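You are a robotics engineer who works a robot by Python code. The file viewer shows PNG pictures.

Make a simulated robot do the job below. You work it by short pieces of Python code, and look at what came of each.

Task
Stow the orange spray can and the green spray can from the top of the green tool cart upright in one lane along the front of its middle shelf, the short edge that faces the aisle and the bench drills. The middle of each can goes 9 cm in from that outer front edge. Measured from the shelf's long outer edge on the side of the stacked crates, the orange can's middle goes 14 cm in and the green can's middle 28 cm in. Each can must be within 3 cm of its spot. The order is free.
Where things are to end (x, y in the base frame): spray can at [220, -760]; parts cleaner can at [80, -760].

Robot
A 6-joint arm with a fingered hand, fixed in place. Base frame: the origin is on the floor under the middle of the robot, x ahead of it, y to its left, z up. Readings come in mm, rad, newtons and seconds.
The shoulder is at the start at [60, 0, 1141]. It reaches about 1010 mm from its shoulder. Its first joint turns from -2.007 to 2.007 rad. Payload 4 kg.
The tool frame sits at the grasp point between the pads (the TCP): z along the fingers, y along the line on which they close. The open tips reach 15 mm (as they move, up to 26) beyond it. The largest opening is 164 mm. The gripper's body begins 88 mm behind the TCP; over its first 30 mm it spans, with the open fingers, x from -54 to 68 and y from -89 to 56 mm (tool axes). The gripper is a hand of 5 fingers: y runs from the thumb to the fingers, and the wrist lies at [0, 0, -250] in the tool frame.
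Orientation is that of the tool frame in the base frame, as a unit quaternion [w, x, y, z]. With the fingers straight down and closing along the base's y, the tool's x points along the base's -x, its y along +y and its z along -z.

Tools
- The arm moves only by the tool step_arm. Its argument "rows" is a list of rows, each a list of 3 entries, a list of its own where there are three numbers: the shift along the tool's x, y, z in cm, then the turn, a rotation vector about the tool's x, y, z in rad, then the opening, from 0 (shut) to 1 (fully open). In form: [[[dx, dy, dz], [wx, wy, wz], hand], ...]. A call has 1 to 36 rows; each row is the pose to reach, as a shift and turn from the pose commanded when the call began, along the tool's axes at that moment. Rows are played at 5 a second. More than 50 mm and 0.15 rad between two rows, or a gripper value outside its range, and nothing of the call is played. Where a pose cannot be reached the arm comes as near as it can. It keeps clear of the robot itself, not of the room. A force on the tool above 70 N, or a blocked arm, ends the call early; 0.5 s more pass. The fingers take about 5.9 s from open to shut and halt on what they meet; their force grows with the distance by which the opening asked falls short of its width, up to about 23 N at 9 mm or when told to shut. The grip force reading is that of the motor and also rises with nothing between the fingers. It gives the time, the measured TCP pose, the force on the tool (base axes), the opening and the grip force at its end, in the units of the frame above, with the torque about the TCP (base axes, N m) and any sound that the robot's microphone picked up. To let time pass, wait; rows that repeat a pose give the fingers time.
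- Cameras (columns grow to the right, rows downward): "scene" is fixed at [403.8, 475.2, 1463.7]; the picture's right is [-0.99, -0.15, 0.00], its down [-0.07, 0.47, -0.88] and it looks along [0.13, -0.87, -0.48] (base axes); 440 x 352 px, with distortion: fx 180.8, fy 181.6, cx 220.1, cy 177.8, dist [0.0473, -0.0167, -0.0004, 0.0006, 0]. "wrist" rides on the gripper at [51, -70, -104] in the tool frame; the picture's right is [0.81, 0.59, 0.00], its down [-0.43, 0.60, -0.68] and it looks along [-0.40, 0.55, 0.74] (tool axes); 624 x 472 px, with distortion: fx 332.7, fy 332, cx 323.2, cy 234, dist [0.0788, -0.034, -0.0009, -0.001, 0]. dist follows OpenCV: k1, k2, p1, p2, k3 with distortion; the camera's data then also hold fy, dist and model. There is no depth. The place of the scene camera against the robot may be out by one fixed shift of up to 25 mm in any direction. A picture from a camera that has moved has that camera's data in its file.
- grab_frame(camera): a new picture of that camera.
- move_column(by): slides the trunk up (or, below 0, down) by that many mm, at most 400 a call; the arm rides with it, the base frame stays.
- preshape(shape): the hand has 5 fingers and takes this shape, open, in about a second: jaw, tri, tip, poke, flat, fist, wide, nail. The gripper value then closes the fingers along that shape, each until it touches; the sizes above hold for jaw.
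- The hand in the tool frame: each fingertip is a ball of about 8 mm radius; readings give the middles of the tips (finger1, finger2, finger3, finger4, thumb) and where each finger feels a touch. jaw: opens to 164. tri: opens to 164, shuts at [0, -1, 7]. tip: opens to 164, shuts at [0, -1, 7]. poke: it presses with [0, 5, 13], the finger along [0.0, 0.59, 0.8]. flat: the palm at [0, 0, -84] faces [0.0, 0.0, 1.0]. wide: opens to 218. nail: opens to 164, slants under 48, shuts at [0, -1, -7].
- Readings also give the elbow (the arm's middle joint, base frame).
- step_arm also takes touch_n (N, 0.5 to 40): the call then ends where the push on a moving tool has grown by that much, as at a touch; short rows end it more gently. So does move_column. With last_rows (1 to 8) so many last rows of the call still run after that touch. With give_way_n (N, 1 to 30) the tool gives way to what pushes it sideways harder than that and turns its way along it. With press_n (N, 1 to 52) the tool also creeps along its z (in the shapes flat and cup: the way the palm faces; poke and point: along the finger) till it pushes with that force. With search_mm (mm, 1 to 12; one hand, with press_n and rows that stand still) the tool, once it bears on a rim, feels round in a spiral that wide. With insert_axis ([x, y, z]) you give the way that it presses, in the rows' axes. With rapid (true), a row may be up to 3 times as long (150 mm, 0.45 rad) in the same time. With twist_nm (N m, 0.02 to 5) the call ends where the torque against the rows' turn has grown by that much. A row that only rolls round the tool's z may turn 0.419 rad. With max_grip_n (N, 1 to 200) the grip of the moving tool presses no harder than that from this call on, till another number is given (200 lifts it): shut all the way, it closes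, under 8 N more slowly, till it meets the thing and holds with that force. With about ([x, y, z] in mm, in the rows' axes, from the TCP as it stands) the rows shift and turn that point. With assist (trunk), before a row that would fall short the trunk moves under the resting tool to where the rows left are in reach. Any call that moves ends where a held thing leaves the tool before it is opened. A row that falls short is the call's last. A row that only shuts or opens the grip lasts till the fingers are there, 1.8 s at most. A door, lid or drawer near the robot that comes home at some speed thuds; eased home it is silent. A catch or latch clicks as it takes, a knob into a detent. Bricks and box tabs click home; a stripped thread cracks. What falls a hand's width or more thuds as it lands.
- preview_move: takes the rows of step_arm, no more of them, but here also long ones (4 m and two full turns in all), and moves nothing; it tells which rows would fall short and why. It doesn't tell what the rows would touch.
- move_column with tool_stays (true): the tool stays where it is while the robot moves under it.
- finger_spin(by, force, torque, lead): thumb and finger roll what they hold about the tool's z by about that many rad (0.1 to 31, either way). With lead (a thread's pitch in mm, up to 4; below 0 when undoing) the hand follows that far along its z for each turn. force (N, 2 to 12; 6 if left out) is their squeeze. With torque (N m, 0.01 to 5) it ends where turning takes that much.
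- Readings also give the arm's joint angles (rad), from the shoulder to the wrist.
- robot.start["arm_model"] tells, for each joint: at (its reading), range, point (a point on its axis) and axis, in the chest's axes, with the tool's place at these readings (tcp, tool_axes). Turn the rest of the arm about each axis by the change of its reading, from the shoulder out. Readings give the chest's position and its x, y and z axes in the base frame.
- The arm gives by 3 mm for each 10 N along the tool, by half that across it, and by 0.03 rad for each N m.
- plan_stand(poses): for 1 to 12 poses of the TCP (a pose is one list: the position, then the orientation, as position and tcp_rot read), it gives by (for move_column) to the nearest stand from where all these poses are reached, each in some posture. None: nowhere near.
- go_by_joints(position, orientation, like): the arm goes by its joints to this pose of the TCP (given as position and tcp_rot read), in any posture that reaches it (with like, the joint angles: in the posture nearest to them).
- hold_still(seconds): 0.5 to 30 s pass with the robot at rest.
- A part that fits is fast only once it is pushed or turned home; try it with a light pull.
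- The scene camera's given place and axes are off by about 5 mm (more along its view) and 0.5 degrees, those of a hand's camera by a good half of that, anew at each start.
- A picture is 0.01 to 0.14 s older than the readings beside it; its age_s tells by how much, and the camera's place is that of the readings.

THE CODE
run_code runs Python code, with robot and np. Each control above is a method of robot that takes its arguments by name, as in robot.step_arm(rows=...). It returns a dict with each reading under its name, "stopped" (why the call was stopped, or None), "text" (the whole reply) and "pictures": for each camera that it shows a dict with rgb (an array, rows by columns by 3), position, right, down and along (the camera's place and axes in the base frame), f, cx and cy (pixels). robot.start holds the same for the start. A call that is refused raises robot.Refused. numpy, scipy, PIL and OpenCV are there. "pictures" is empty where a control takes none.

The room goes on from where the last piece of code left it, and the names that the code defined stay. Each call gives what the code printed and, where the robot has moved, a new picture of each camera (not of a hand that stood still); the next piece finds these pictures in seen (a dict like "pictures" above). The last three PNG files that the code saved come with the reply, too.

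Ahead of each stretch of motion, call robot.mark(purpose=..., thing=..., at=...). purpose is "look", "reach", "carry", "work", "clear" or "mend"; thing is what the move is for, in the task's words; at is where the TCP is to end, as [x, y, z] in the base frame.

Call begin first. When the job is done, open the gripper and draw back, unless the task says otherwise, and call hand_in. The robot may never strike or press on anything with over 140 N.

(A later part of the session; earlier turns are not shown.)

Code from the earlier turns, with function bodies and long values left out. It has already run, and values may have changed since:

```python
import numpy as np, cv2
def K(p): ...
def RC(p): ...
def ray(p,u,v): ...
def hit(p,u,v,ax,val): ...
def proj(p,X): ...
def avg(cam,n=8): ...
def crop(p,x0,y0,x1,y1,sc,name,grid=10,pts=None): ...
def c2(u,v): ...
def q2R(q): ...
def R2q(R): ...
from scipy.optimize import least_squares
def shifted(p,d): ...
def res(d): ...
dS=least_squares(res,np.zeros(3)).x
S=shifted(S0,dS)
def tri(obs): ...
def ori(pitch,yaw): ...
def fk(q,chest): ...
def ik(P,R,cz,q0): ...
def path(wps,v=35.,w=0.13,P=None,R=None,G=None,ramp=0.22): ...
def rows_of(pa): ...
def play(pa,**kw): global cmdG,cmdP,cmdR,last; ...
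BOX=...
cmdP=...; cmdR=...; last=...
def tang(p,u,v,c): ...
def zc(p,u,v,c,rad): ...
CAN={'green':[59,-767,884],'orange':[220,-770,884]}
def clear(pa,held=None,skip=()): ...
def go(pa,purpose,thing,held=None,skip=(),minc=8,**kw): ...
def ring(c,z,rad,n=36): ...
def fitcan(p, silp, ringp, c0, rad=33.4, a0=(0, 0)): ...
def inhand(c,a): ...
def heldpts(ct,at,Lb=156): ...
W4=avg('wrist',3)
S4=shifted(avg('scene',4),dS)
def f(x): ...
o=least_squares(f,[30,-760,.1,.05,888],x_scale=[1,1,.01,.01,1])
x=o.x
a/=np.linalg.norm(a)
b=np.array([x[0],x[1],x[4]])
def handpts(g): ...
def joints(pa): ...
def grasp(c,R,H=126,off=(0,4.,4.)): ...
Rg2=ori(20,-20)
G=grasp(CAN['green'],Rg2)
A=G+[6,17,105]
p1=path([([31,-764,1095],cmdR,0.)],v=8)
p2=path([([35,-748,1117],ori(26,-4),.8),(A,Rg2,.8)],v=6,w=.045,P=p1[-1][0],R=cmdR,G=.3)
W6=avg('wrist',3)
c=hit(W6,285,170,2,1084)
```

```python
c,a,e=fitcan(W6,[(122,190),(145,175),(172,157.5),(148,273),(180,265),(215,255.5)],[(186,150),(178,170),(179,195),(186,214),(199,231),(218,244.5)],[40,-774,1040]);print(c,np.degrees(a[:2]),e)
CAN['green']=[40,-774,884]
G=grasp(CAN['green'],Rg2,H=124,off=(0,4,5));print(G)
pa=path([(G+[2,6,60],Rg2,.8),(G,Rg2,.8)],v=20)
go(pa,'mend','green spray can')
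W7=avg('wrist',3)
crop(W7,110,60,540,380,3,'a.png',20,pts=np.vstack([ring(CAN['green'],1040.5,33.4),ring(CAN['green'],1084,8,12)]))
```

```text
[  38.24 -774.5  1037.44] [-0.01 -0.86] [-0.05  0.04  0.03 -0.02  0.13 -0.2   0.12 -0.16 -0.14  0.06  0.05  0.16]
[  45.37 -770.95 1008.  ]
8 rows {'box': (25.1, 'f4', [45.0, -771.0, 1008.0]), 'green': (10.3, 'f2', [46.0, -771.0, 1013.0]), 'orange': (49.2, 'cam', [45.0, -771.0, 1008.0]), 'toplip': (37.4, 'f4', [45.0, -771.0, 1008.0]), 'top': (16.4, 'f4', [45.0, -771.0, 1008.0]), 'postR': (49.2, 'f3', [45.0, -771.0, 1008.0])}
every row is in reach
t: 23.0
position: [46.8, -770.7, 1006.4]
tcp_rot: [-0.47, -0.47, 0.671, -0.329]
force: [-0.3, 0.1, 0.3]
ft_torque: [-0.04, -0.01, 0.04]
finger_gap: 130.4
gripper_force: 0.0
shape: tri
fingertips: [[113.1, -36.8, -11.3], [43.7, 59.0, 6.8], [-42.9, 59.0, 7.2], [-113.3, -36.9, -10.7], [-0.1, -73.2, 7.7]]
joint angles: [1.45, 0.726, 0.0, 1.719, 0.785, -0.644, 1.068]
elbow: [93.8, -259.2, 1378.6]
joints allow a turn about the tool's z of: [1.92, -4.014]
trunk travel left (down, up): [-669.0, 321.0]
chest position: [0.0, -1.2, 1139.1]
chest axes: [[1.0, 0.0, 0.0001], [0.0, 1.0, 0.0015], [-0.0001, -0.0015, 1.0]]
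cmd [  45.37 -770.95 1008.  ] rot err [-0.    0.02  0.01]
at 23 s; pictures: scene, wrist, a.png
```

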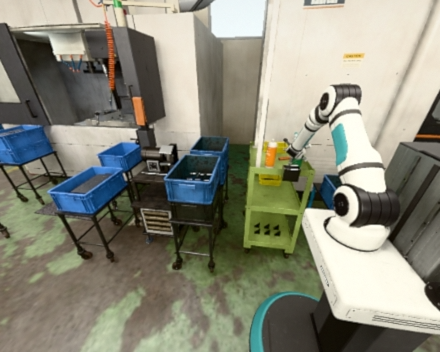

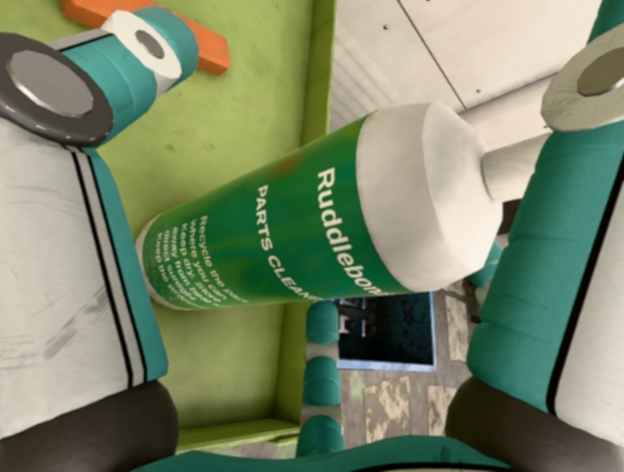

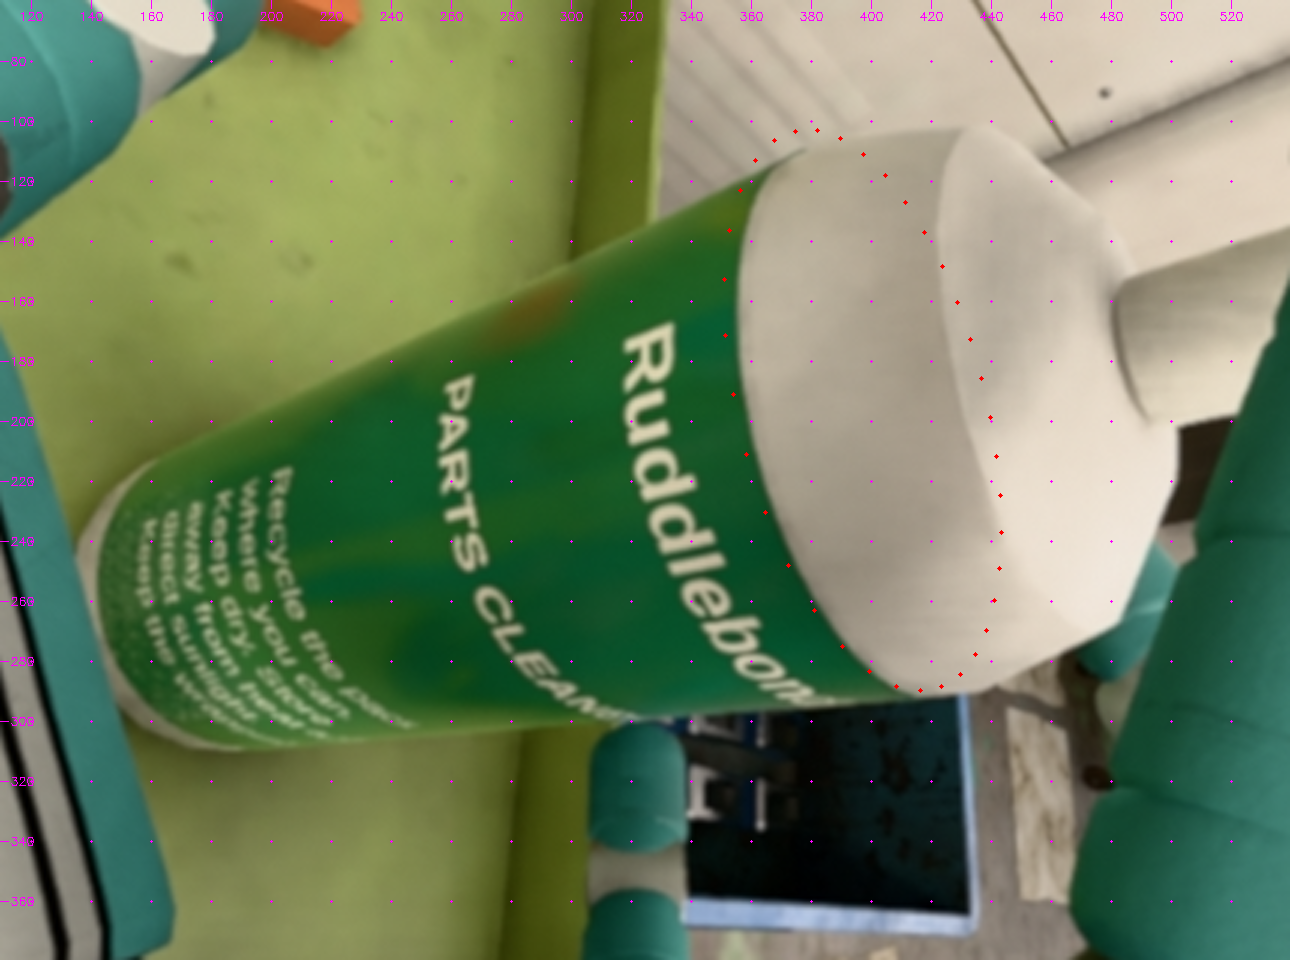

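```python
c,a,e=fitcan(W7,[(165,211),(220,185.5),(290,151),(350,122),(190,309.5),(250,304.5),(300,301),(400,294)],[(362,126),(356,150),(357,185),(364,220),(375,250),(390,273)],[40,-774,1040]);print(c,np.degrees(a[:2]),e)
ct,at=inhand(c,a);m=ct-at*ct[0]/at[0];print('axis in the hand',m)
if abs(m[1]-4)<5 and abs(m[2]-5)<3.5:
    robot.mark(purpose='mend',thing='green spray can',at=cmdP.tolist());play([(cmdP,cmdR,0.)]*2)
```

```text
[  37.76 -773.31 1040.93] [0.81 0.05] [ 0.03 -0.16  0.2   0.04  0.09 -0.1   0.   -0.07 -0.13 -0.03 -0.14 -0.    0.24  0.01]
axis in the hand [0.   8.08 6.11]
t: 27.4
position: [47.0, -770.9, 1006.3]
tcp_rot: [-0.47, -0.47, 0.671, -0.329]
force: [0.3, -0.7, 0.2]
mean force: [-0.27, 0.18, -0.16]
ft_torque: [0.05, -0.01, 0.04]
finger_gap: 69.6
gripper_force: 23.6
shape: tri
fingertips: [[100.9, -32.3, -1.1], [31.3, 44.0, 6.2], [-29.7, 44.1, 5.6], [-101.4, -32.9, -0.2], [0.0, -29.1, 5.7]]
touch: [-, [31.5, 39.8, 5.6], [-29.8, 39.3, 7.8], -, [0.0, -23.5, 5.8]]
joint angles: [1.45, 0.726, 0.0, 1.719, 0.787, -0.642, 1.066]
elbow: [93.8, -259.2, 1378.6]
joints allow a turn about the tool's z of: [1.92, -4.014]
trunk travel left (down, up): [-669.0, 321.0]
chest position: [0.1, -1.4, 1139.1]
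chest axes: [[1.0, 0.0, 0.0001], [0.0, 1.0, 0.0016], [-0.0001, -0.0016, 1.0]]
cmd [  45.37 -770.95 1008.  ] rot err [-0.    0.02  0.01]
at 27 s; pictures: scene, wrist
```

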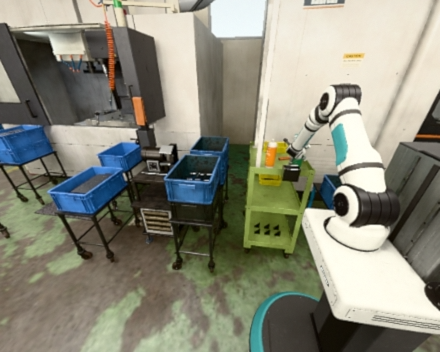

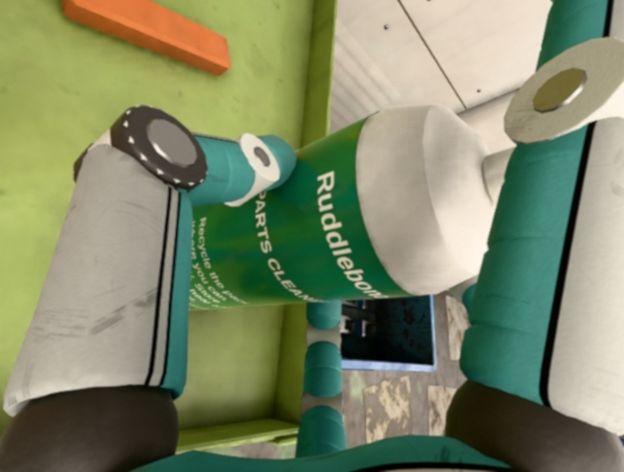

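```python
ct,at=inhand(np.array([38,-773.3,1040.5]),np.array([0,0,1.]));HG=heldpts(ct,at);CAN.pop('green');print(ct,at)
pa=path([(cmdP+[0,2,45],Rg2,0.),([52,-740,1100],ori(20,-16),0.)],v=16)
go(pa,'carry','green spray can',held=HG,skip=('top',))
```

```text
[33.96  7.65 -6.68] [ 0.94  0.   -0.34]
9 rows {'toplip': (44.1, 'f4', [45.0, -771.0, 1012.0]), 'postR': (54.6, 'can', [45.0, -769.0, 1052.0]), 'box': (29.9, 'f4', [45.0, -771.0, 1012.0]), 'orange': (50.9, 'cam', [45.0, -771.0, 1012.0])}
every row is in reach
t: 29.5
position: [52.2, -740.8, 1099.1]
tcp_rot: [-0.459, -0.492, 0.655, -0.344]
force: [0.3, 0.7, -4.1]
ft_torque: [-0.01, -0.03, -0.01]
finger_gap: 69.0
gripper_force: 23.1
shape: tri
fingertips: [[90.0, -28.9, 5.0], [31.3, 44.0, 6.2], [-30.7, 43.2, 6.3], [-90.2, -30.4, 4.9], [0.0, -29.1, 5.7]]
touch: [-, [30.1, 40.2, 4.6], [-31.3, 38.4, 7.5], -, [-0.5, -24.1, 6.4]]
joint angles: [1.457, 0.476, 0.0, 1.855, 0.803, -0.531, 0.981]
elbow: [80.4, -193.3, 1436.0]
joints allow a turn about the tool's z of: [1.92, -4.014]
trunk travel left (down, up): [-669.0, 321.0]
chest position: [0.0, -1.2, 1139.1]
chest axes: [[1.0, 0.0, 0.0002], [0.0, 1.0, 0.0015], [-0.0002, -0.0015, 1.0]]
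cmd [  52. -740. 1100.] rot err [ 0.02  0.06 -0.22]
at 30 s; pictures: scene, wrist
```

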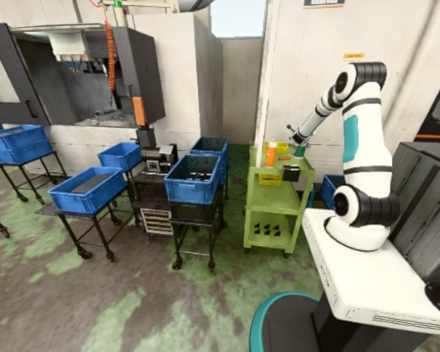

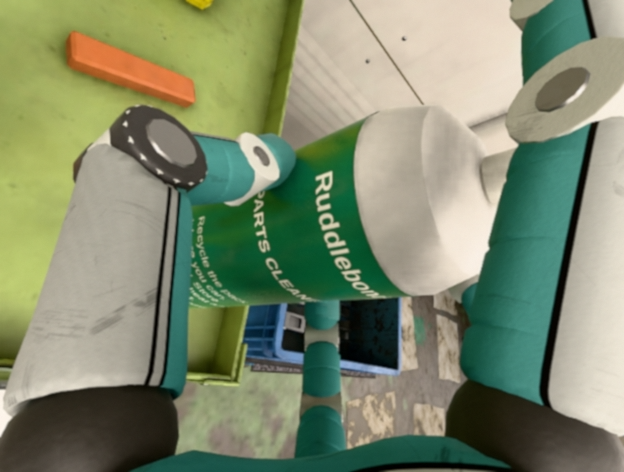

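```python
R20=ori(20,0)
pa=path([([66,-600,1100],ori(20,-7),0.),([76,-535,1060],ori(20,-2),0.),([86,-533,800],R20,0.),([88,-570,738],R20,0.)],v=32)
print(joints(pa)[::3])
go(pa,'carry','green spray can',held=HG)
```

```text
[[ 1.46  0.47  0.    1.86  0.79 -0.52  0.99]
 [ 1.46  0.36  0.    2.03  0.64 -0.55  1.13]
 [ 1.47  0.16  0.    2.33  0.38 -0.59  1.33]
 [ 1.49  0.15  0.    2.54  0.16 -0.77  1.5 ]
 [ 1.48  0.47  0.    2.5   0.12 -1.06  1.55]
 [ 1.48  0.81  0.    2.39  0.1  -1.27  1.58]
 [ 1.48  1.09  0.    2.21  0.09 -1.38  1.59]
 [ 1.48  1.2   0.    2.06  0.08 -1.34  1.58]]
23 rows {'toplip': (55.2, 'can', [62.0, -633.0, 1100.0]), 'postR': (64.4, 'can', [54.0, -713.0, 1100.0]), 'box': (11.7, 'f1', [87.0, -553.0, 759.0]), 'top': (66.3, 'f1', [88.0, -570.0, 738.0]), 'midlip': (62.4, 'can', [88.0, -570.0, 738.0])}
every row is in reach
t: 34.4
position: [88.7, -570.6, 738.6]
tcp_rot: [-0.408, -0.579, 0.58, -0.404]
force: [-0.4, 0.1, -3.9]
ft_torque: [0.04, -0.04, -0.01]
finger_gap: 68.3
gripper_force: 23.1
shape: tri
fingertips: [[90.0, -28.9, 5.0], [32.4, 42.9, 6.4], [-30.3, 41.8, 6.1], [-90.2, -30.4, 4.9], [-0.6, -29.9, 5.6]]
touch: [-, [31.9, 37.9, 6.0], [-30.5, 37.2, 6.8], -, [0.0, -26.5, 5.8]]
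joint angles: [1.48, 1.203, 0.0, 2.054, 0.094, -1.335, 1.578]
elbow: [88.0, -343.2, 1233.6]
joints allow a turn about the tool's z of: [1.396, -4.538]
trunk travel left (down, up): [-669.0, 321.0]
chest position: [0.0, -1.3, 1139.1]
chest axes: [[1.0, 0.0, 0.0001], [0.0, 1.0, 0.0016], [-0.0001, -0.0016, 1.0]]
cmd [  88. -570.  738.] rot err [-0.03  0.22 -0.25]
at 34 s; pictures: scene, wrist
```

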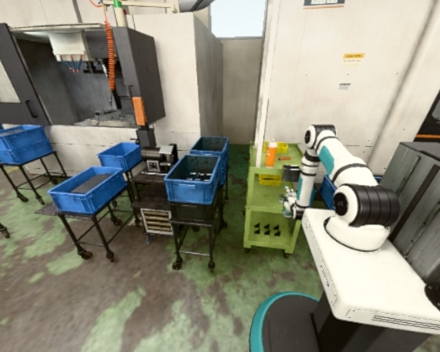

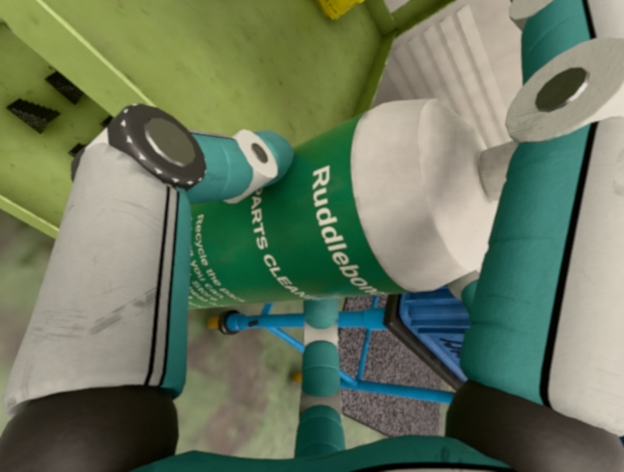

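```python
W8=avg('wrist',4);S8=shifted(avg('scene',4),dS)
L=[[x,-668,z] for x in range(-50,361,20) for z in (545,594)]
crop(W8,0,0,260,200,5,'a.png',10,pts=L)
crop(W8,170,70,520,330,4,'b.png',20)
crop(S8,240,155,325,235,12,'c.png',5,pts=np.array(last['position'])+np.vstack([last['fingertips'],[51,-70,-104]])@q2R(last['tcp_rot']).T)
```

```text
at 34 s; pictures: a.png, b.png, c.png
```

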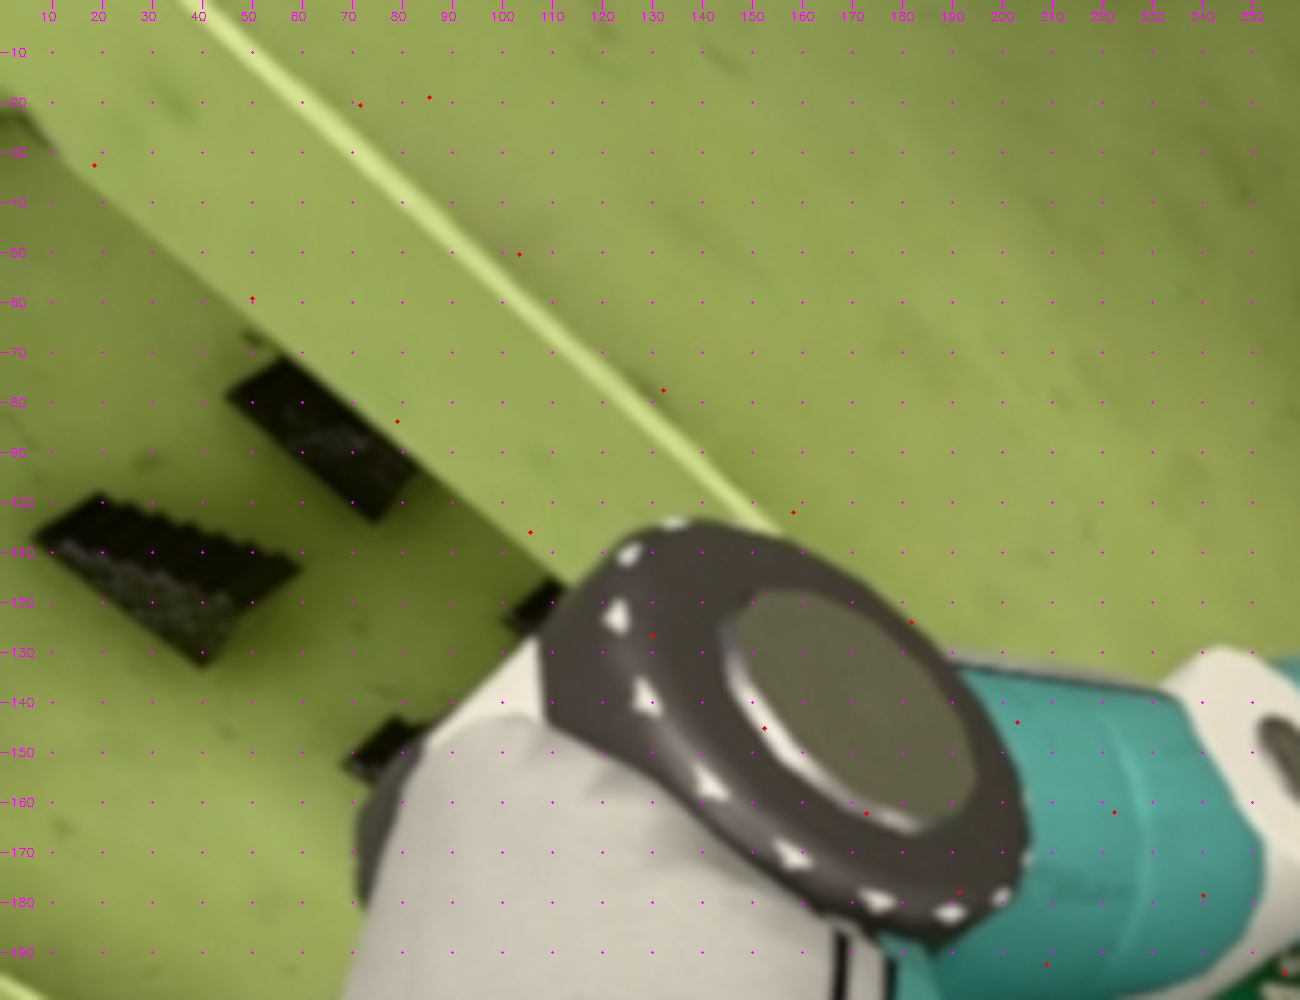

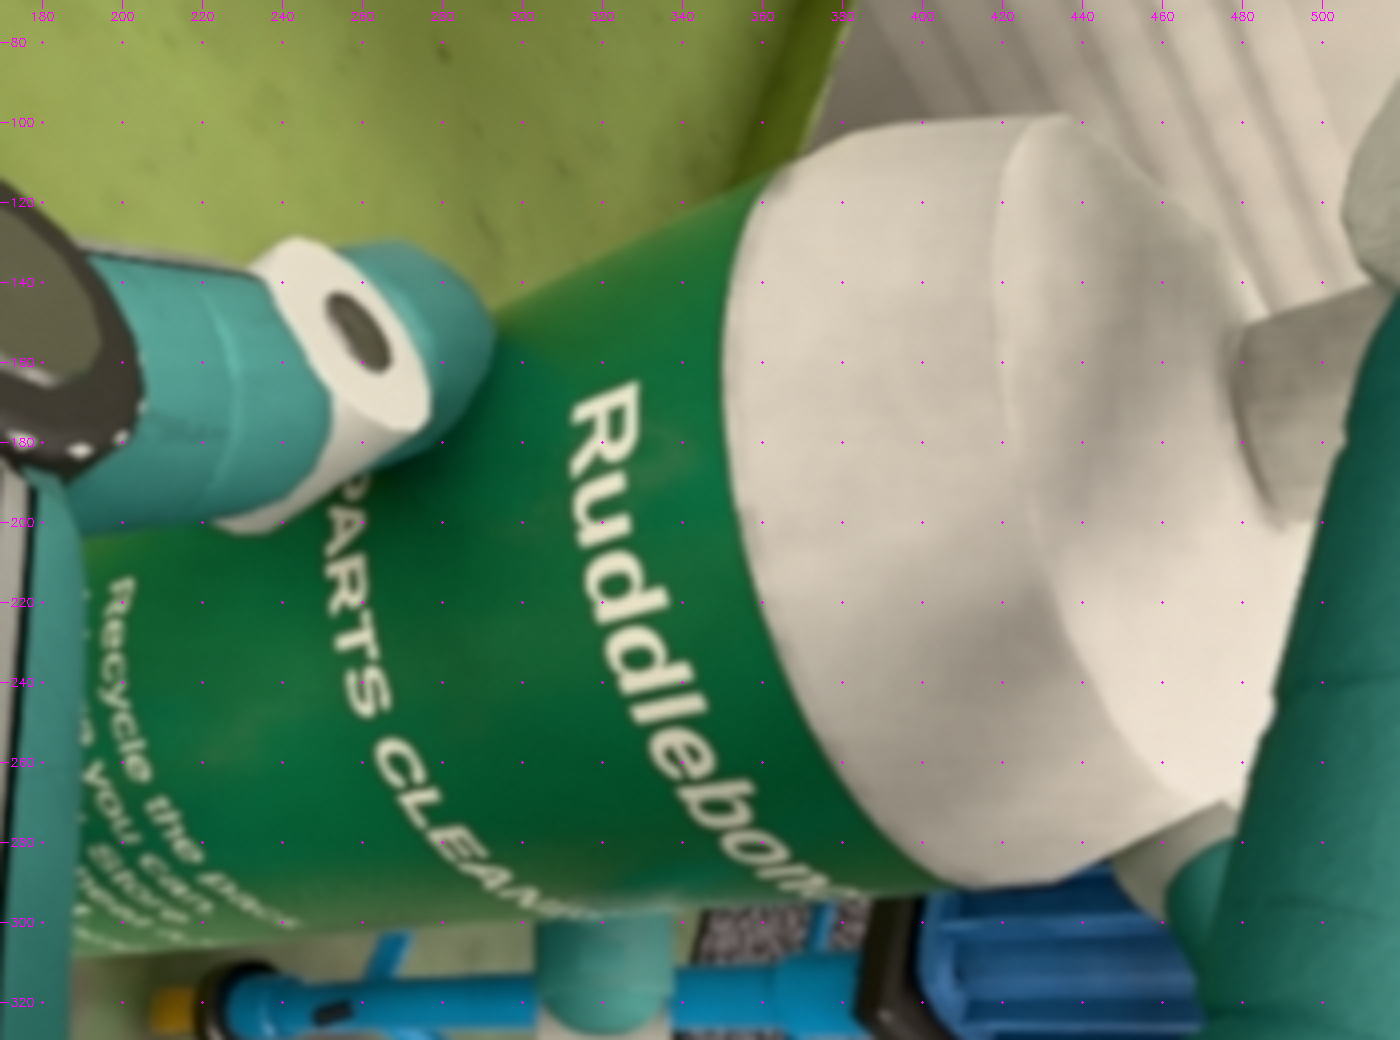

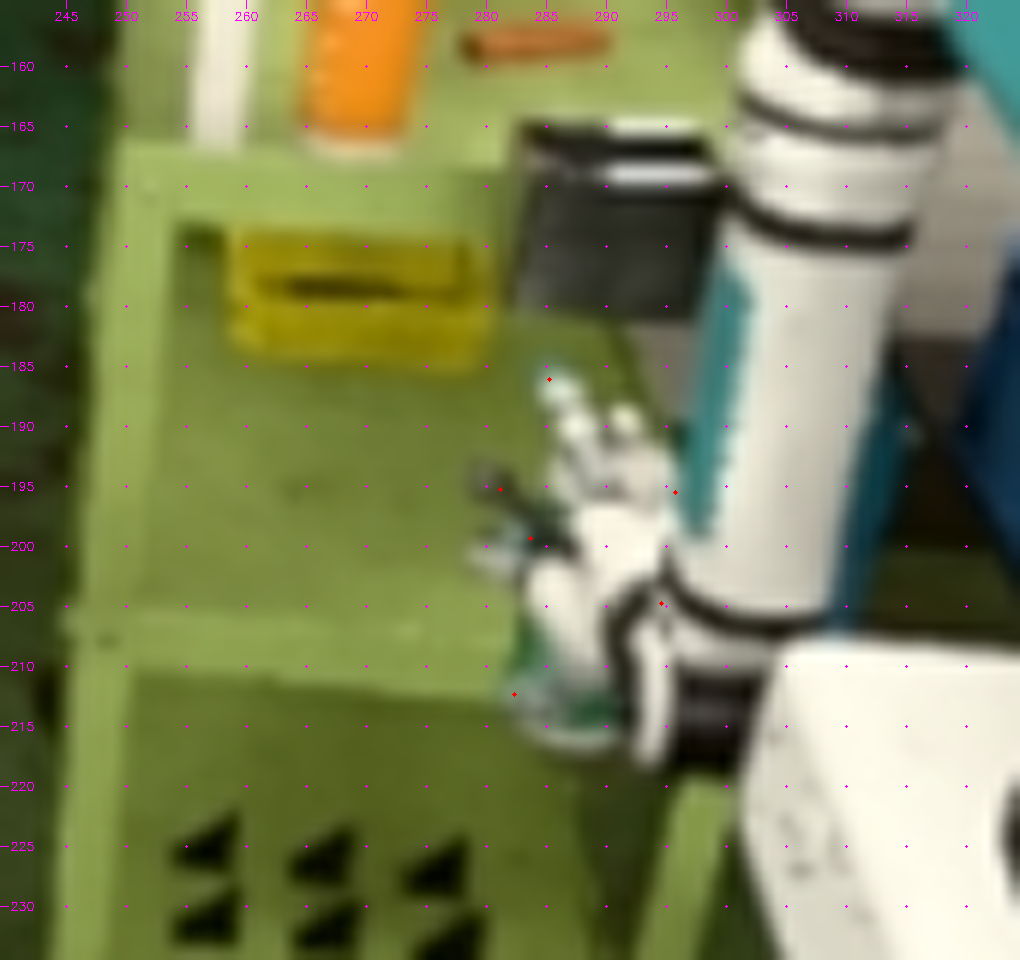

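```python
c,a,e=fitcan(W8,[(297,145.5),(325,131),(352,117.5),(192,308),(245,303),(298,299.5),(395,292.5)],[(358,123),(350.5,150),(351,182),(359,217),(371,247),(389,277)],[80,-575,772]);print(c,np.degrees(a[:2]),e)
foot=c-156.5*a;off=foot-np.array(last['position']);print('foot from TCP',off)
BOX['midlip']=([-56,-673,541],[360,-667,590]);BOX['mid']=([-56,-1300,541],[360,-667,551])
ct,at=inhand(c,a);HG=heldpts(ct,at)
T=np.array([79,-758,550])-off;print(T)
if np.degrees(np.hypot(*a[:2]))<2.5:
    pa=path([([T[0],-650,736],R20,0.),([T[0],-728,731],R20,0.),(T+[0,0,14],R20,0.)],v=24)
    if go(pa,'carry','green spray can',held=HG) and not last['stopped']:
        robot.mark(purpose='carry',thing='green spray can',at=T.tolist())
        play([(T+[0,0,14-2.5*i],R20,0.) for i in range(1,11)],touch_n=3)
```

```text
[  83.51 -575.33  771.77] [1.12 0.33] [-0.1   0.08  0.05  0.14 -0.26  0.05  0.01 -0.12  0.11  0.15 -0.15 -0.25  0.31]
foot from TCP [  -8.24   -5.63 -123.3 ]
[  87.24 -752.37  673.3 ]
12 rows {'top': (32.1, 'f1', [87.0, -630.0, 737.0]), 'toplip': (31.1, 'f1', [87.0, -630.0, 737.0]), 'midlip': (20.9, 'can', [87.0, -697.0, 734.0]), 'box': (23.6, 'f1', [88.0, -574.0, 738.0]), 'mid': (12.9, 'can', [87.0, -752.0, 687.0]), 'postR': (50.5, 'f3', [87.0, -752.0, 687.0])}
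every row is in reach
t: 37.2
position: [87.0, -751.6, 685.6]
tcp_rot: [-0.408, -0.579, 0.58, -0.404]
force: [0.3, -0.2, -4.7]
ft_torque: [0.05, -0.04, 0.0]
finger_gap: 67.9
gripper_force: 23.3
shape: tri
fingertips: [[90.0, -28.9, 5.0], [32.4, 42.9, 6.4], [-30.3, 41.8, 6.1], [-90.2, -30.4, 4.9], [-0.5, -31.4, 6.8]]
touch: [-, [32.3, 38.3, 6.2], [-32.3, 37.6, 7.3], -, [0.3, -26.1, 6.5]]
joint angles: [1.515, 1.445, 0.0, 1.384, 0.075, -0.909, 1.541]
elbow: [80.0, -355.6, 1147.3]
joints allow a turn about the tool's z of: [1.396, -4.538]
trunk travel left (down, up): [-669.0, 321.0]
chest position: [-1.0, -1.9, 1139.5]
chest axes: [[1.0, 0.0, 0.0002], [0.0, 1.0, 0.0021], [-0.0002, -0.0021, 1.0]]
cmd [  87.24 -752.37  687.3 ] rot err [-0.03  0.22 -0.25]
t: 38.9
position: [87.4, -753.5, 676.4]
tcp_rot: [-0.407, -0.579, 0.581, -0.403]
force: [-0.1, 0.2, -2.1]
ft_torque: [0.03, -0.05, 0.0]
finger_gap: 67.9
gripper_force: 22.9
shape: tri
fingertips: [[90.0, -28.9, 5.0], [32.4, 42.9, 6.4], [-30.3, 41.8, 6.1], [-90.2, -30.4, 4.9], [-0.5, -31.4, 6.8]]
touch: [-, [32.8, 38.0, 5.9], [-31.7, 36.2, 7.2], -, [-0.3, -26.3, 6.4]]
joint angles: [1.515, 1.471, 0.0, 1.354, 0.073, -0.906, 1.543]
elbow: [78.7, -353.6, 1133.3]
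joints allow a turn about the tool's z of: [1.396, -4.538]
trunk travel left (down, up): [-669.0, 321.0]
chest position: [-1.0, -1.7, 1139.4]
chest axes: [[1.0, 0.0, 0.0002], [0.0, 1.0, 0.002], [-0.0002, -0.002, 1.0]]
stopped in row 6: the force on the tool changed by as much as was asked; the commanded pose now lies on the row's line, as far along as the tool got
cmd [  87.4 -753.5  676.4] rot err [ 0.15  0.17 -0.32]
at 39 s; pictures: scene, wrist
```

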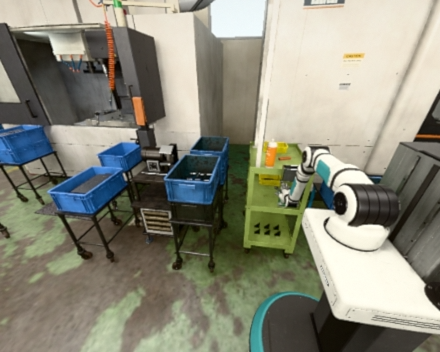

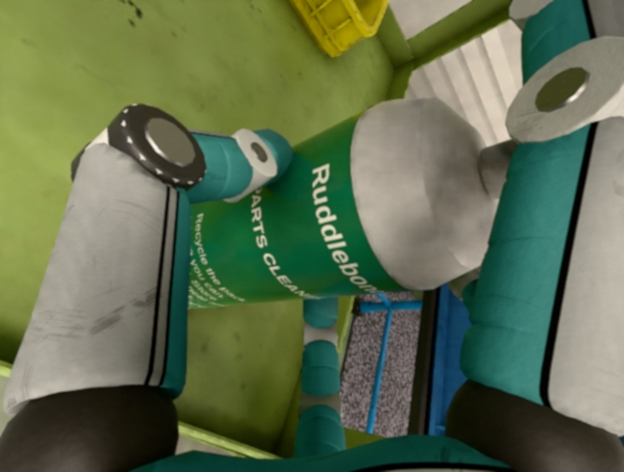

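```python
robot.mark(purpose='clear',thing='green spray can',at=cmdP.tolist())
play([(cmdP,cmdR,.8)]*2)
```

```text
t: 41.2
position: [87.5, -753.1, 676.2]
tcp_rot: [-0.407, -0.579, 0.58, -0.403]
force: [-0.1, 0.4, -0.3]
mean force: [-0.24, -0.1, -0.26]
ft_torque: [0.01, -0.02, 0.0]
finger_gap: 143.2
gripper_force: 0.0
shape: tri
fingertips: [[113.4, -37.5, -11.3], [47.7, 64.7, 7.4], [-47.4, 64.5, 7.6], [-112.4, -36.3, -9.5], [-0.2, -74.4, 6.5]]
joint angles: [1.515, 1.473, 0.0, 1.354, 0.075, -0.908, 1.541]
elbow: [79.8, -356.4, 1134.8]
joints allow a turn about the tool's z of: [1.396, -4.538]
trunk travel left (down, up): [-669.0, 321.0]
chest position: [-1.1, -1.5, 1139.5]
chest axes: [[1.0, 0.0, 0.0002], [0.0, 1.0, 0.0017], [-0.0002, -0.0017, 1.0]]
cmd [  87.4 -753.5  676.4] rot err [-0.05  0.05  0.07]
at 42 s; pictures: scene, wrist
```

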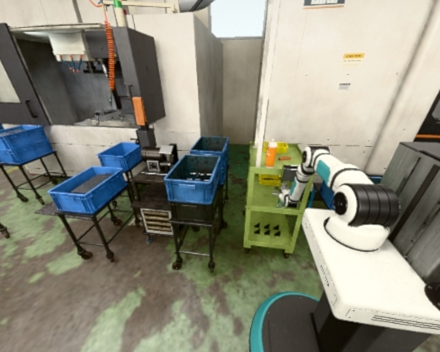

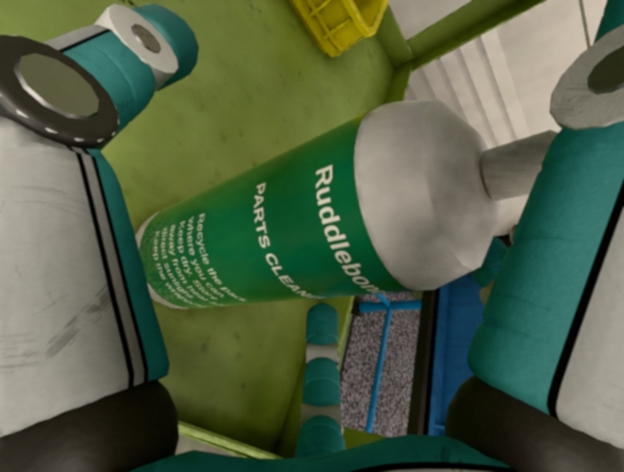

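```python
CAN['green']=[79,-759,553];BOX['mid']=([-56,-1300,541],[360,-667,553])
p1=path([([86,-743,721],R20,.8),([88,-690,727],R20,.8),([118,-590,731],ori(21,5),.8),([160,-538,800],ori(21,12),.8),([175,-535,980],ori(20,22),.8),([172,-570,1090],ori(20,27),.8)],v=33,ramp=.25)
print(joints(p1)[::3]);print(np.array([p[0] for p in p1[:9]]))
print(clear(path([([86,-743,721],R20,.8),([88,-690,727],R20,.8),([118,-590,731],ori(21,5),.8),([160,-538,800],ori(21,12),.8),([175,-535,980],ori(20,22),.8)],v=8)))
print(clear([(p,R,1.) for p,R,_ in p1]))
print(robot.preview_move(rows=rows_of(p1))['text'])
```

```text
[[ 1.51  1.47  0.    1.35  0.08 -0.9   1.54]
 [ 1.52  1.36  0.    1.48  0.06 -0.91  1.55]
 [ 1.51  1.26  0.    1.77  0.05 -1.1   1.57]
 [ 1.45  1.2   0.    2.03  0.01 -1.29  1.57]
 [ 1.41  0.97  0.    2.26 -0.06 -1.3   1.57]
 [ 1.44  0.66  0.    2.41 -0.19 -1.14  1.59]
 [ 1.5   0.34  0.    2.47 -0.39 -0.91  1.7 ]
 [ 1.54  0.19  0.    2.4  -0.61 -0.74  1.9 ]
 [ 1.55  0.16  0.    2.36 -0.7  -0.69  1.98]]
[[  87.29 -753.48  678.97]
 [  86.97 -753.12  686.68]
 [  86.52 -751.56  699.44]
 [  86.06 -746.51  716.66]
 [  86.41 -725.92  724.45]
 [  87.56 -697.71  726.54]
 [  91.37 -665.85  728.08]
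 [  99.72 -634.81  728.86]
 [ 111.12 -604.76  729.88]]
{'mid': (16.0, 'f4', [87.0, -753.0, 677.0]), 'midlip': (13.7, 'f4', [87.0, -753.0, 677.0]), 'postR': (39.3, 'f3', [87.0, -717.0, 725.0]), 'box': (18.9, 'f1', [131.0, -570.0, 741.0]), 'green': (6.4, 'f2', [87.0, -753.0, 677.0]), 'top': (31.0, 'f1', [98.0, -639.0, 729.0]), 'toplip': (30.0, 'f1', [98.0, -639.0, 729.0]), 'orange': (78.2, 'f1', [86.0, -725.0, 725.0])}
{'top': (25.6, 'f1', [100.0, -635.0, 729.0]), 'mid': (15.4, 'f4', [87.0, -753.0, 679.0]), 'midlip': (11.0, 'f4', [87.0, -753.0, 679.0]), 'postR': (26.8, 'f3', [88.0, -698.0, 727.0]), 'box': (13.4, 'f2', [172.0, -535.0, 907.0]), 'green': (12.6, 'f2', [87.0, -753.0, 679.0]), 'toplip': (24.6, 'f1', [100.0, -635.0, 729.0]), 'orange': (73.7, 'f1', [86.0, -726.0, 724.0])}
every row is in reach
fingertips at the last pose, as now bent (base frame): [[215.0, -575.0, 1200.0], [125.0, -615.0, 1130.0], [112.0, -588.0, 1047.0], [180.0, -507.0, 988.0], [239.0, -539.0, 1088.0]]
at 42 s; pictures: scene, wrist
```

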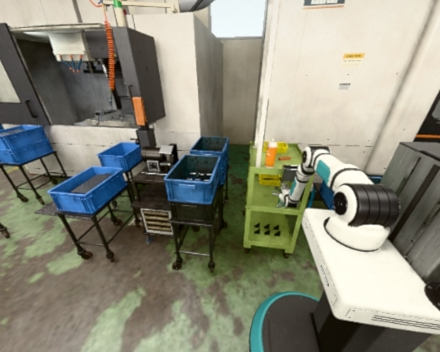

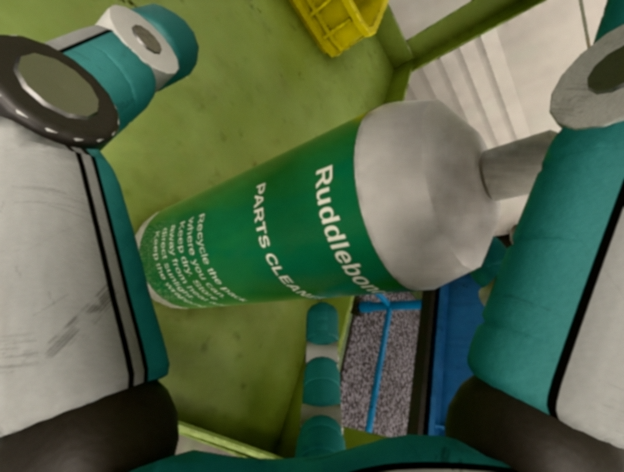

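```python
p1=path([([86,-743,721],R20,.8),([88,-690,727],R20,.8),([116,-590,731],ori(21,5),.8),([135,-552,742],ori(21,8),.8)],v=28)
if go(p1,'clear','green spray can',minc=5) and not last['stopped']:
    W9=robot.grab_frame(camera='wrist')['pictures']['wrist']
    p2=path([([160,-526,820],ori(21,13),.8),([172,-524,980],ori(20,22),.8),([172,-575,1090],ori(20,27),.8)],v=38)
    go(p2,'reach','orange spray can')
    crop(W9,0,0,624,472,2,'a.png',20,pts=np.vstack([ring(CAN['green'],553,33.4),ring(CAN['green'],709.5,33.4),[[x,-667,z] for x in range(-50,361,20) for z in (541,590)]]))
```

```text
12 rows {'top': (31.0, 'f1', [98.0, -641.0, 729.0]), 'mid': (20.8, 'f4', [87.0, -753.0, 681.0]), 'midlip': (16.8, 'f4', [87.0, -753.0, 681.0]), 'postR': (39.4, 'f3', [87.0, -719.0, 725.0]), 'box': (20.9, 'f1', [126.0, -569.0, 736.0]), 'green': (6.6, 'f2', [87.0, -753.0, 681.0]), 'toplip': (30.0, 'f1', [98.0, -641.0, 729.0]), 'orange': (78.5, 'f1', [87.0, -719.0, 725.0])}
every row is in reach
t: 44.7
position: [135.4, -551.0, 744.4]
tcp_rot: [0.372, 0.622, -0.541, 0.426]
force: [-0.2, 1.0, 0.4]
ft_torque: [-0.02, 0.0, 0.01]
finger_gap: 134.1
gripper_force: 0.0
shape: tri
fingertips: [[113.4, -37.5, -11.3], [43.6, 60.1, 7.5], [-42.9, 59.9, 7.7], [-113.1, -37.4, -11.2], [-0.2, -74.4, 6.5]]
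joint angles: [1.438, 1.175, 0.0, 2.11, -0.007, -1.347, 1.569]
elbow: [104.2, -336.5, 1242.0]
joints allow a turn about the tool's z of: [1.396, -4.538]
trunk travel left (down, up): [-669.0, 321.0]
chest position: [-0.9, -2.1, 1141.0]
chest axes: [[1.0, 0.0, 0.0001], [0.0, 1.0, 0.0012], [-0.0001, -0.0012, 1.0]]
cmd [ 135. -552.  742.] rot err [ 0.08  0.12 -0.1 ]
13 rows {'box': (31.0, 'f1', [137.0, -549.0, 747.0])}
every row is in reach
t: 47.7
position: [172.5, -572.6, 1090.8]
tcp_rot: [0.297, 0.7, -0.427, 0.489]
force: [0.3, -0.9, 0.5]
ft_torque: [-0.01, 0.0, -0.03]
finger_gap: 134.1
gripper_force: 0.1
shape: tri
fingertips: [[113.4, -37.5, -11.3], [43.6, 60.1, 7.5], [-44.3, 60.4, 7.0], [-113.1, -37.4, -11.2], [-0.2, -74.4, 6.5]]
joint angles: [1.559, 0.161, 0.0, 2.356, -0.719, -0.693, 1.995]
elbow: [61.2, -93.3, 1481.8]
joints allow a turn about the tool's z of: [1.047, -4.887]
trunk travel left (down, up): [-669.0, 321.0]
chest position: [-0.1, 0.5, 1140.5]
chest axes: [[1.0, 0.0, 0.0003], [0.0, 1.0, 0.0005], [-0.0003, -0.0005, 1.0]]
cmd [ 172. -575. 1090.] rot err [ 0.22 -0.01  0.31]
at 48 s; pictures: scene, wrist, a.png
```

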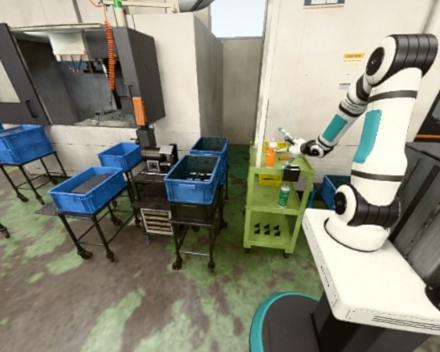

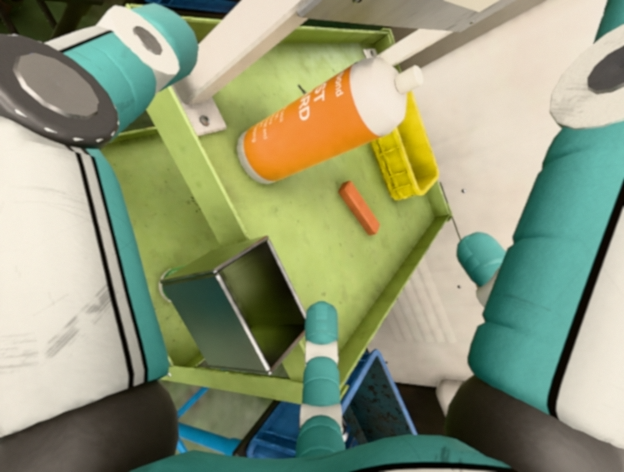

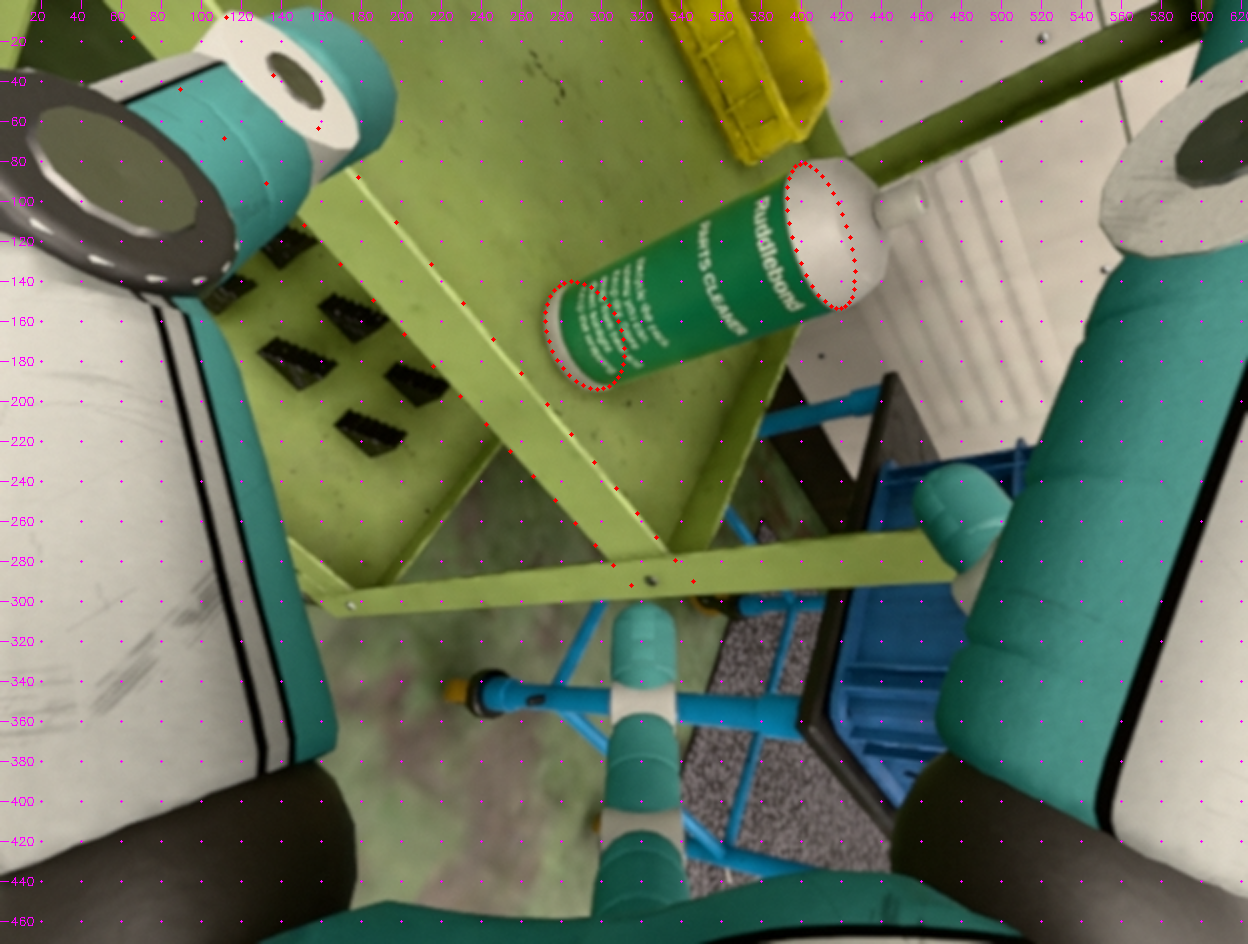

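```python
WA=avg('wrist',4)
crop(WA,150,0,450,200,4,'a.png',10)
crop(WA,140,210,340,400,5,'b.png',10)
crop(S,215,0,315,175,6,'c.png',10)
print(WA['position'])
```

```text
[ 196.8 -468.3 1175.3]
at 48 s; pictures: a.png, b.png, c.png
```

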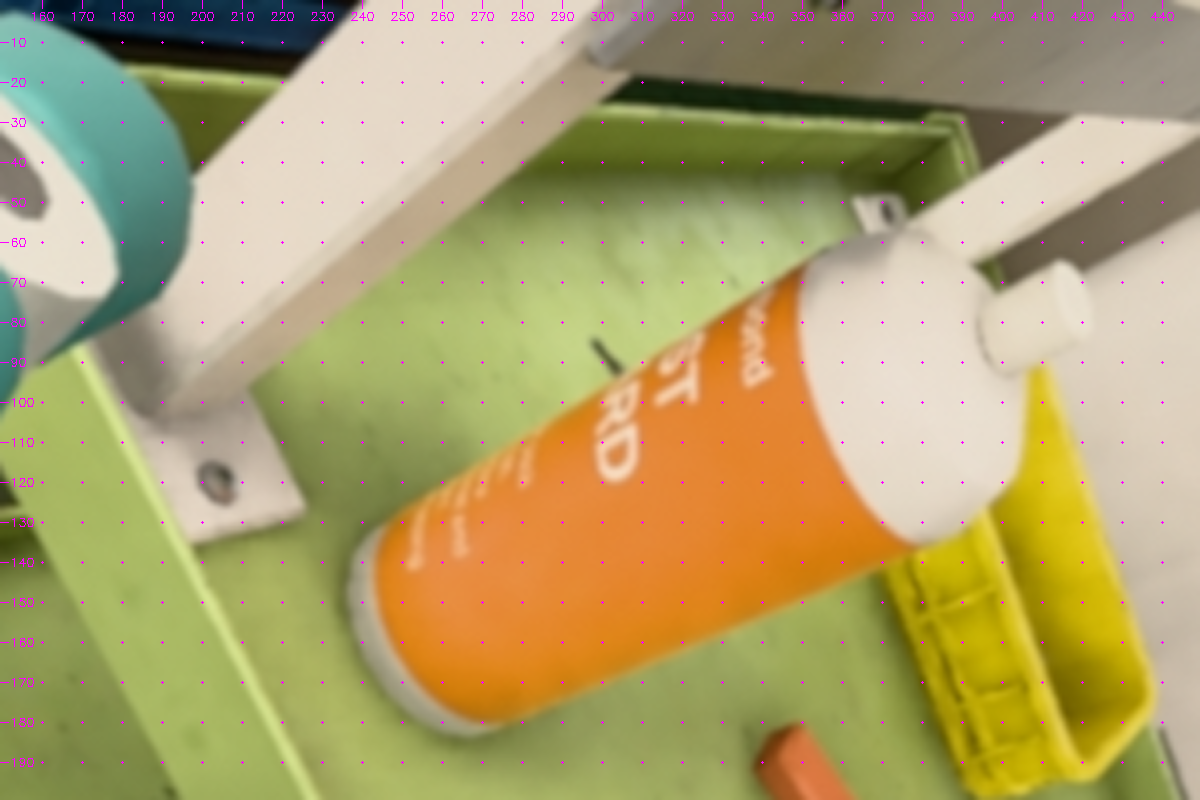

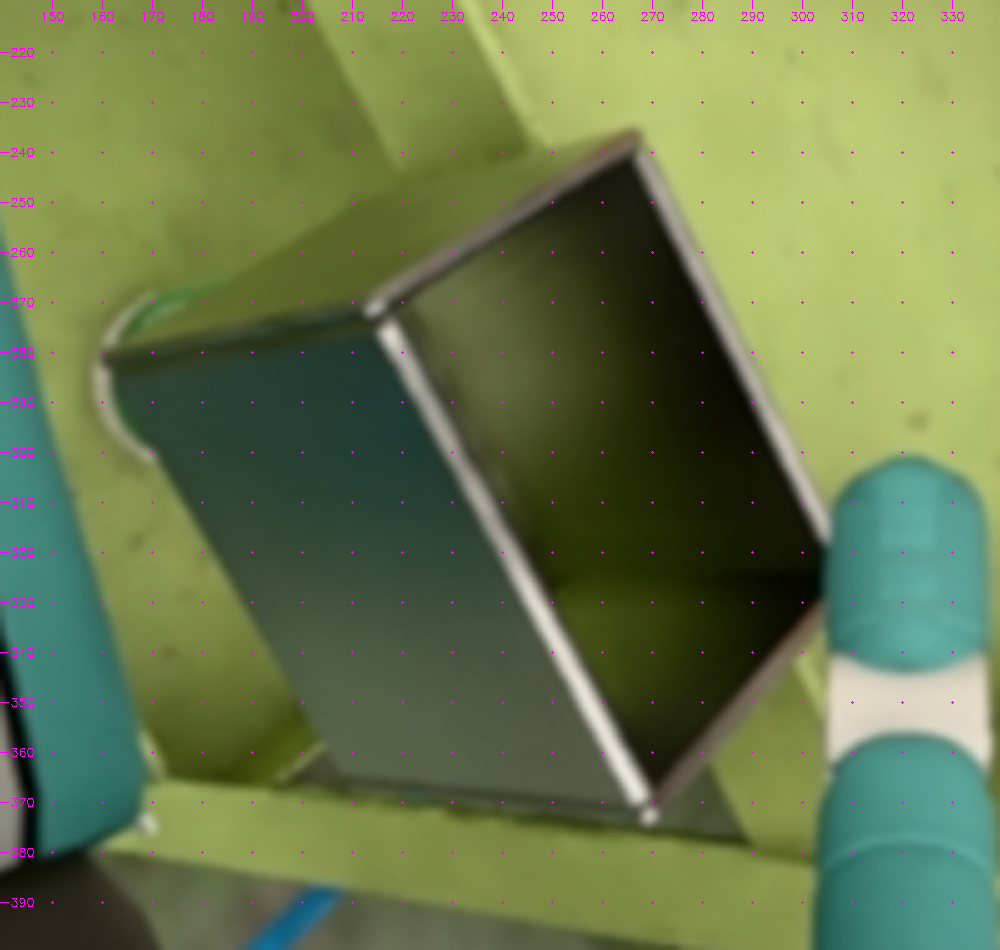

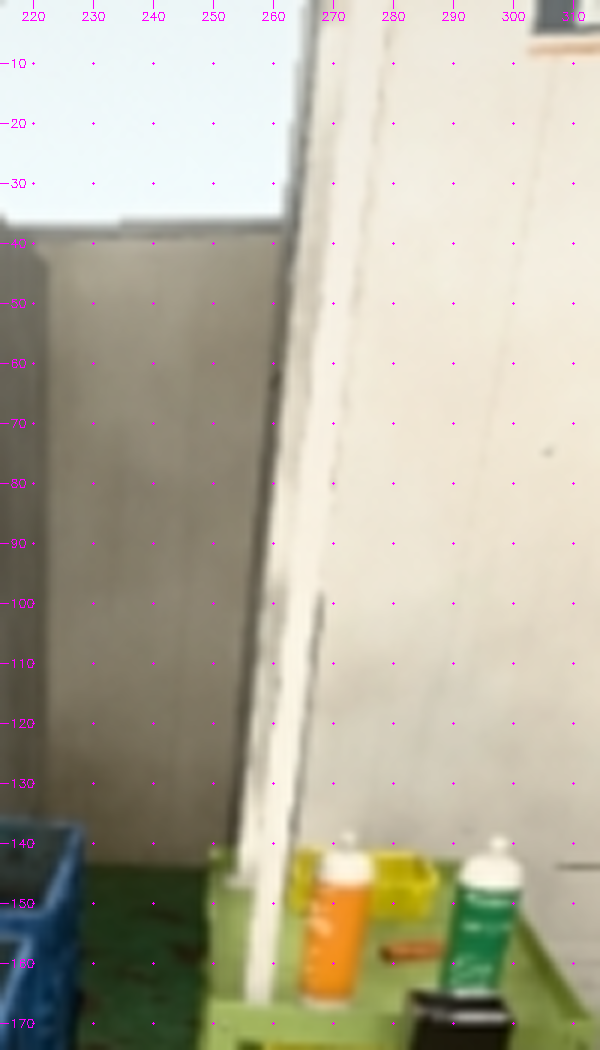

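```python
print('post',hit(WA,189,104,2,888),hit(WA,212,95,2,888),hit(WA,173,83,2,888),'plate',hit(WA,226,127,2,888))
print('far post',hit(WA,374,56,2,888),hit(WA,363,49,2,888))
print('side rim',hit(WA,200,17,2,924),hit(WA,340,27,2,924),'front rim',hit(WA,170,90,2,924),hit(WA,240,228,2,924))
pp=hit(WA,212,95,2,888)
print('board corner',hit(WA,298,15,1,pp[1]+15),hit(WA,298,15,1,pp[1]),hit(WA,306,17,0,pp[0]),hit(WA,420,28,0,pp[0]),hit(WA,460,29,0,pp[0]))
print('box',hit(WA,267,236,2,951),hit(WA,213,271,2,951),hit(WA,269,374,2,951))
silo=[(WA,250,127),(WA,300,96.5),(WA,345,69),(WA,280,178.5),(WA,330,157),(WA,375,137.5)]
def f(x):
    return [tang(p,u,v,x)-x[2] for p,u,v in silo]+[np.linalg.norm(hit(WA,u,v,2,884)[:2]-x[:2])-x[2] for u,v in[(237,145),(238,158),(246,172),(258,181.5)]]+[.4*tang(S,272.6,139,x),.4*tang(S,269,165,x)]
o=least_squares(f,[220,-770,33]);oc=o.x;print('orange',oc,o.fun)
print('label top',zc(WA,356,109,oc,oc[2]),'nozzle top',zc(WA,418,75,oc,0))
```

```text
post [ 285.02 -702.99  888.  ] [ 290.3  -735.74  888.  ] [ 305.66 -697.39  888.  ] plate [ 256.38 -733.59  888.  ]
far post [  316.08 -1179.24   888.  ] [  330.35 -1139.97   888.  ]
side rim [ 346.8  -731.77  924.  ] [  346.66 -1002.11   924.  ] front rim [ 286.84 -662.63  924.  ] [ 160.35 -660.91  924.  ]
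board corner [ 291.48 -720.74 1027.89] [ 297.11 -735.74 1019.13] [ 290.3  -730.16 1028.35] [  290.3  -1027.28  1025.57] [  290.3  -1262.86  1030.16]
box [ 146.1  -662.42  951.  ] [ 146.53 -600.44  951.  ] [  49.72 -600.62  951.  ]
orange [ 216.91 -765.25   32.48] [-0.13  0.16  0.04  0.73 -0.2  -0.76 -0.94  0.28  0.19  0.62  1.2   0.75]
label top [ 213.5  -732.96 1039.64] nozzle top [ 217.07 -765.24 1084.32]
at 48 s; pictures: none, as the robot has not moved
```

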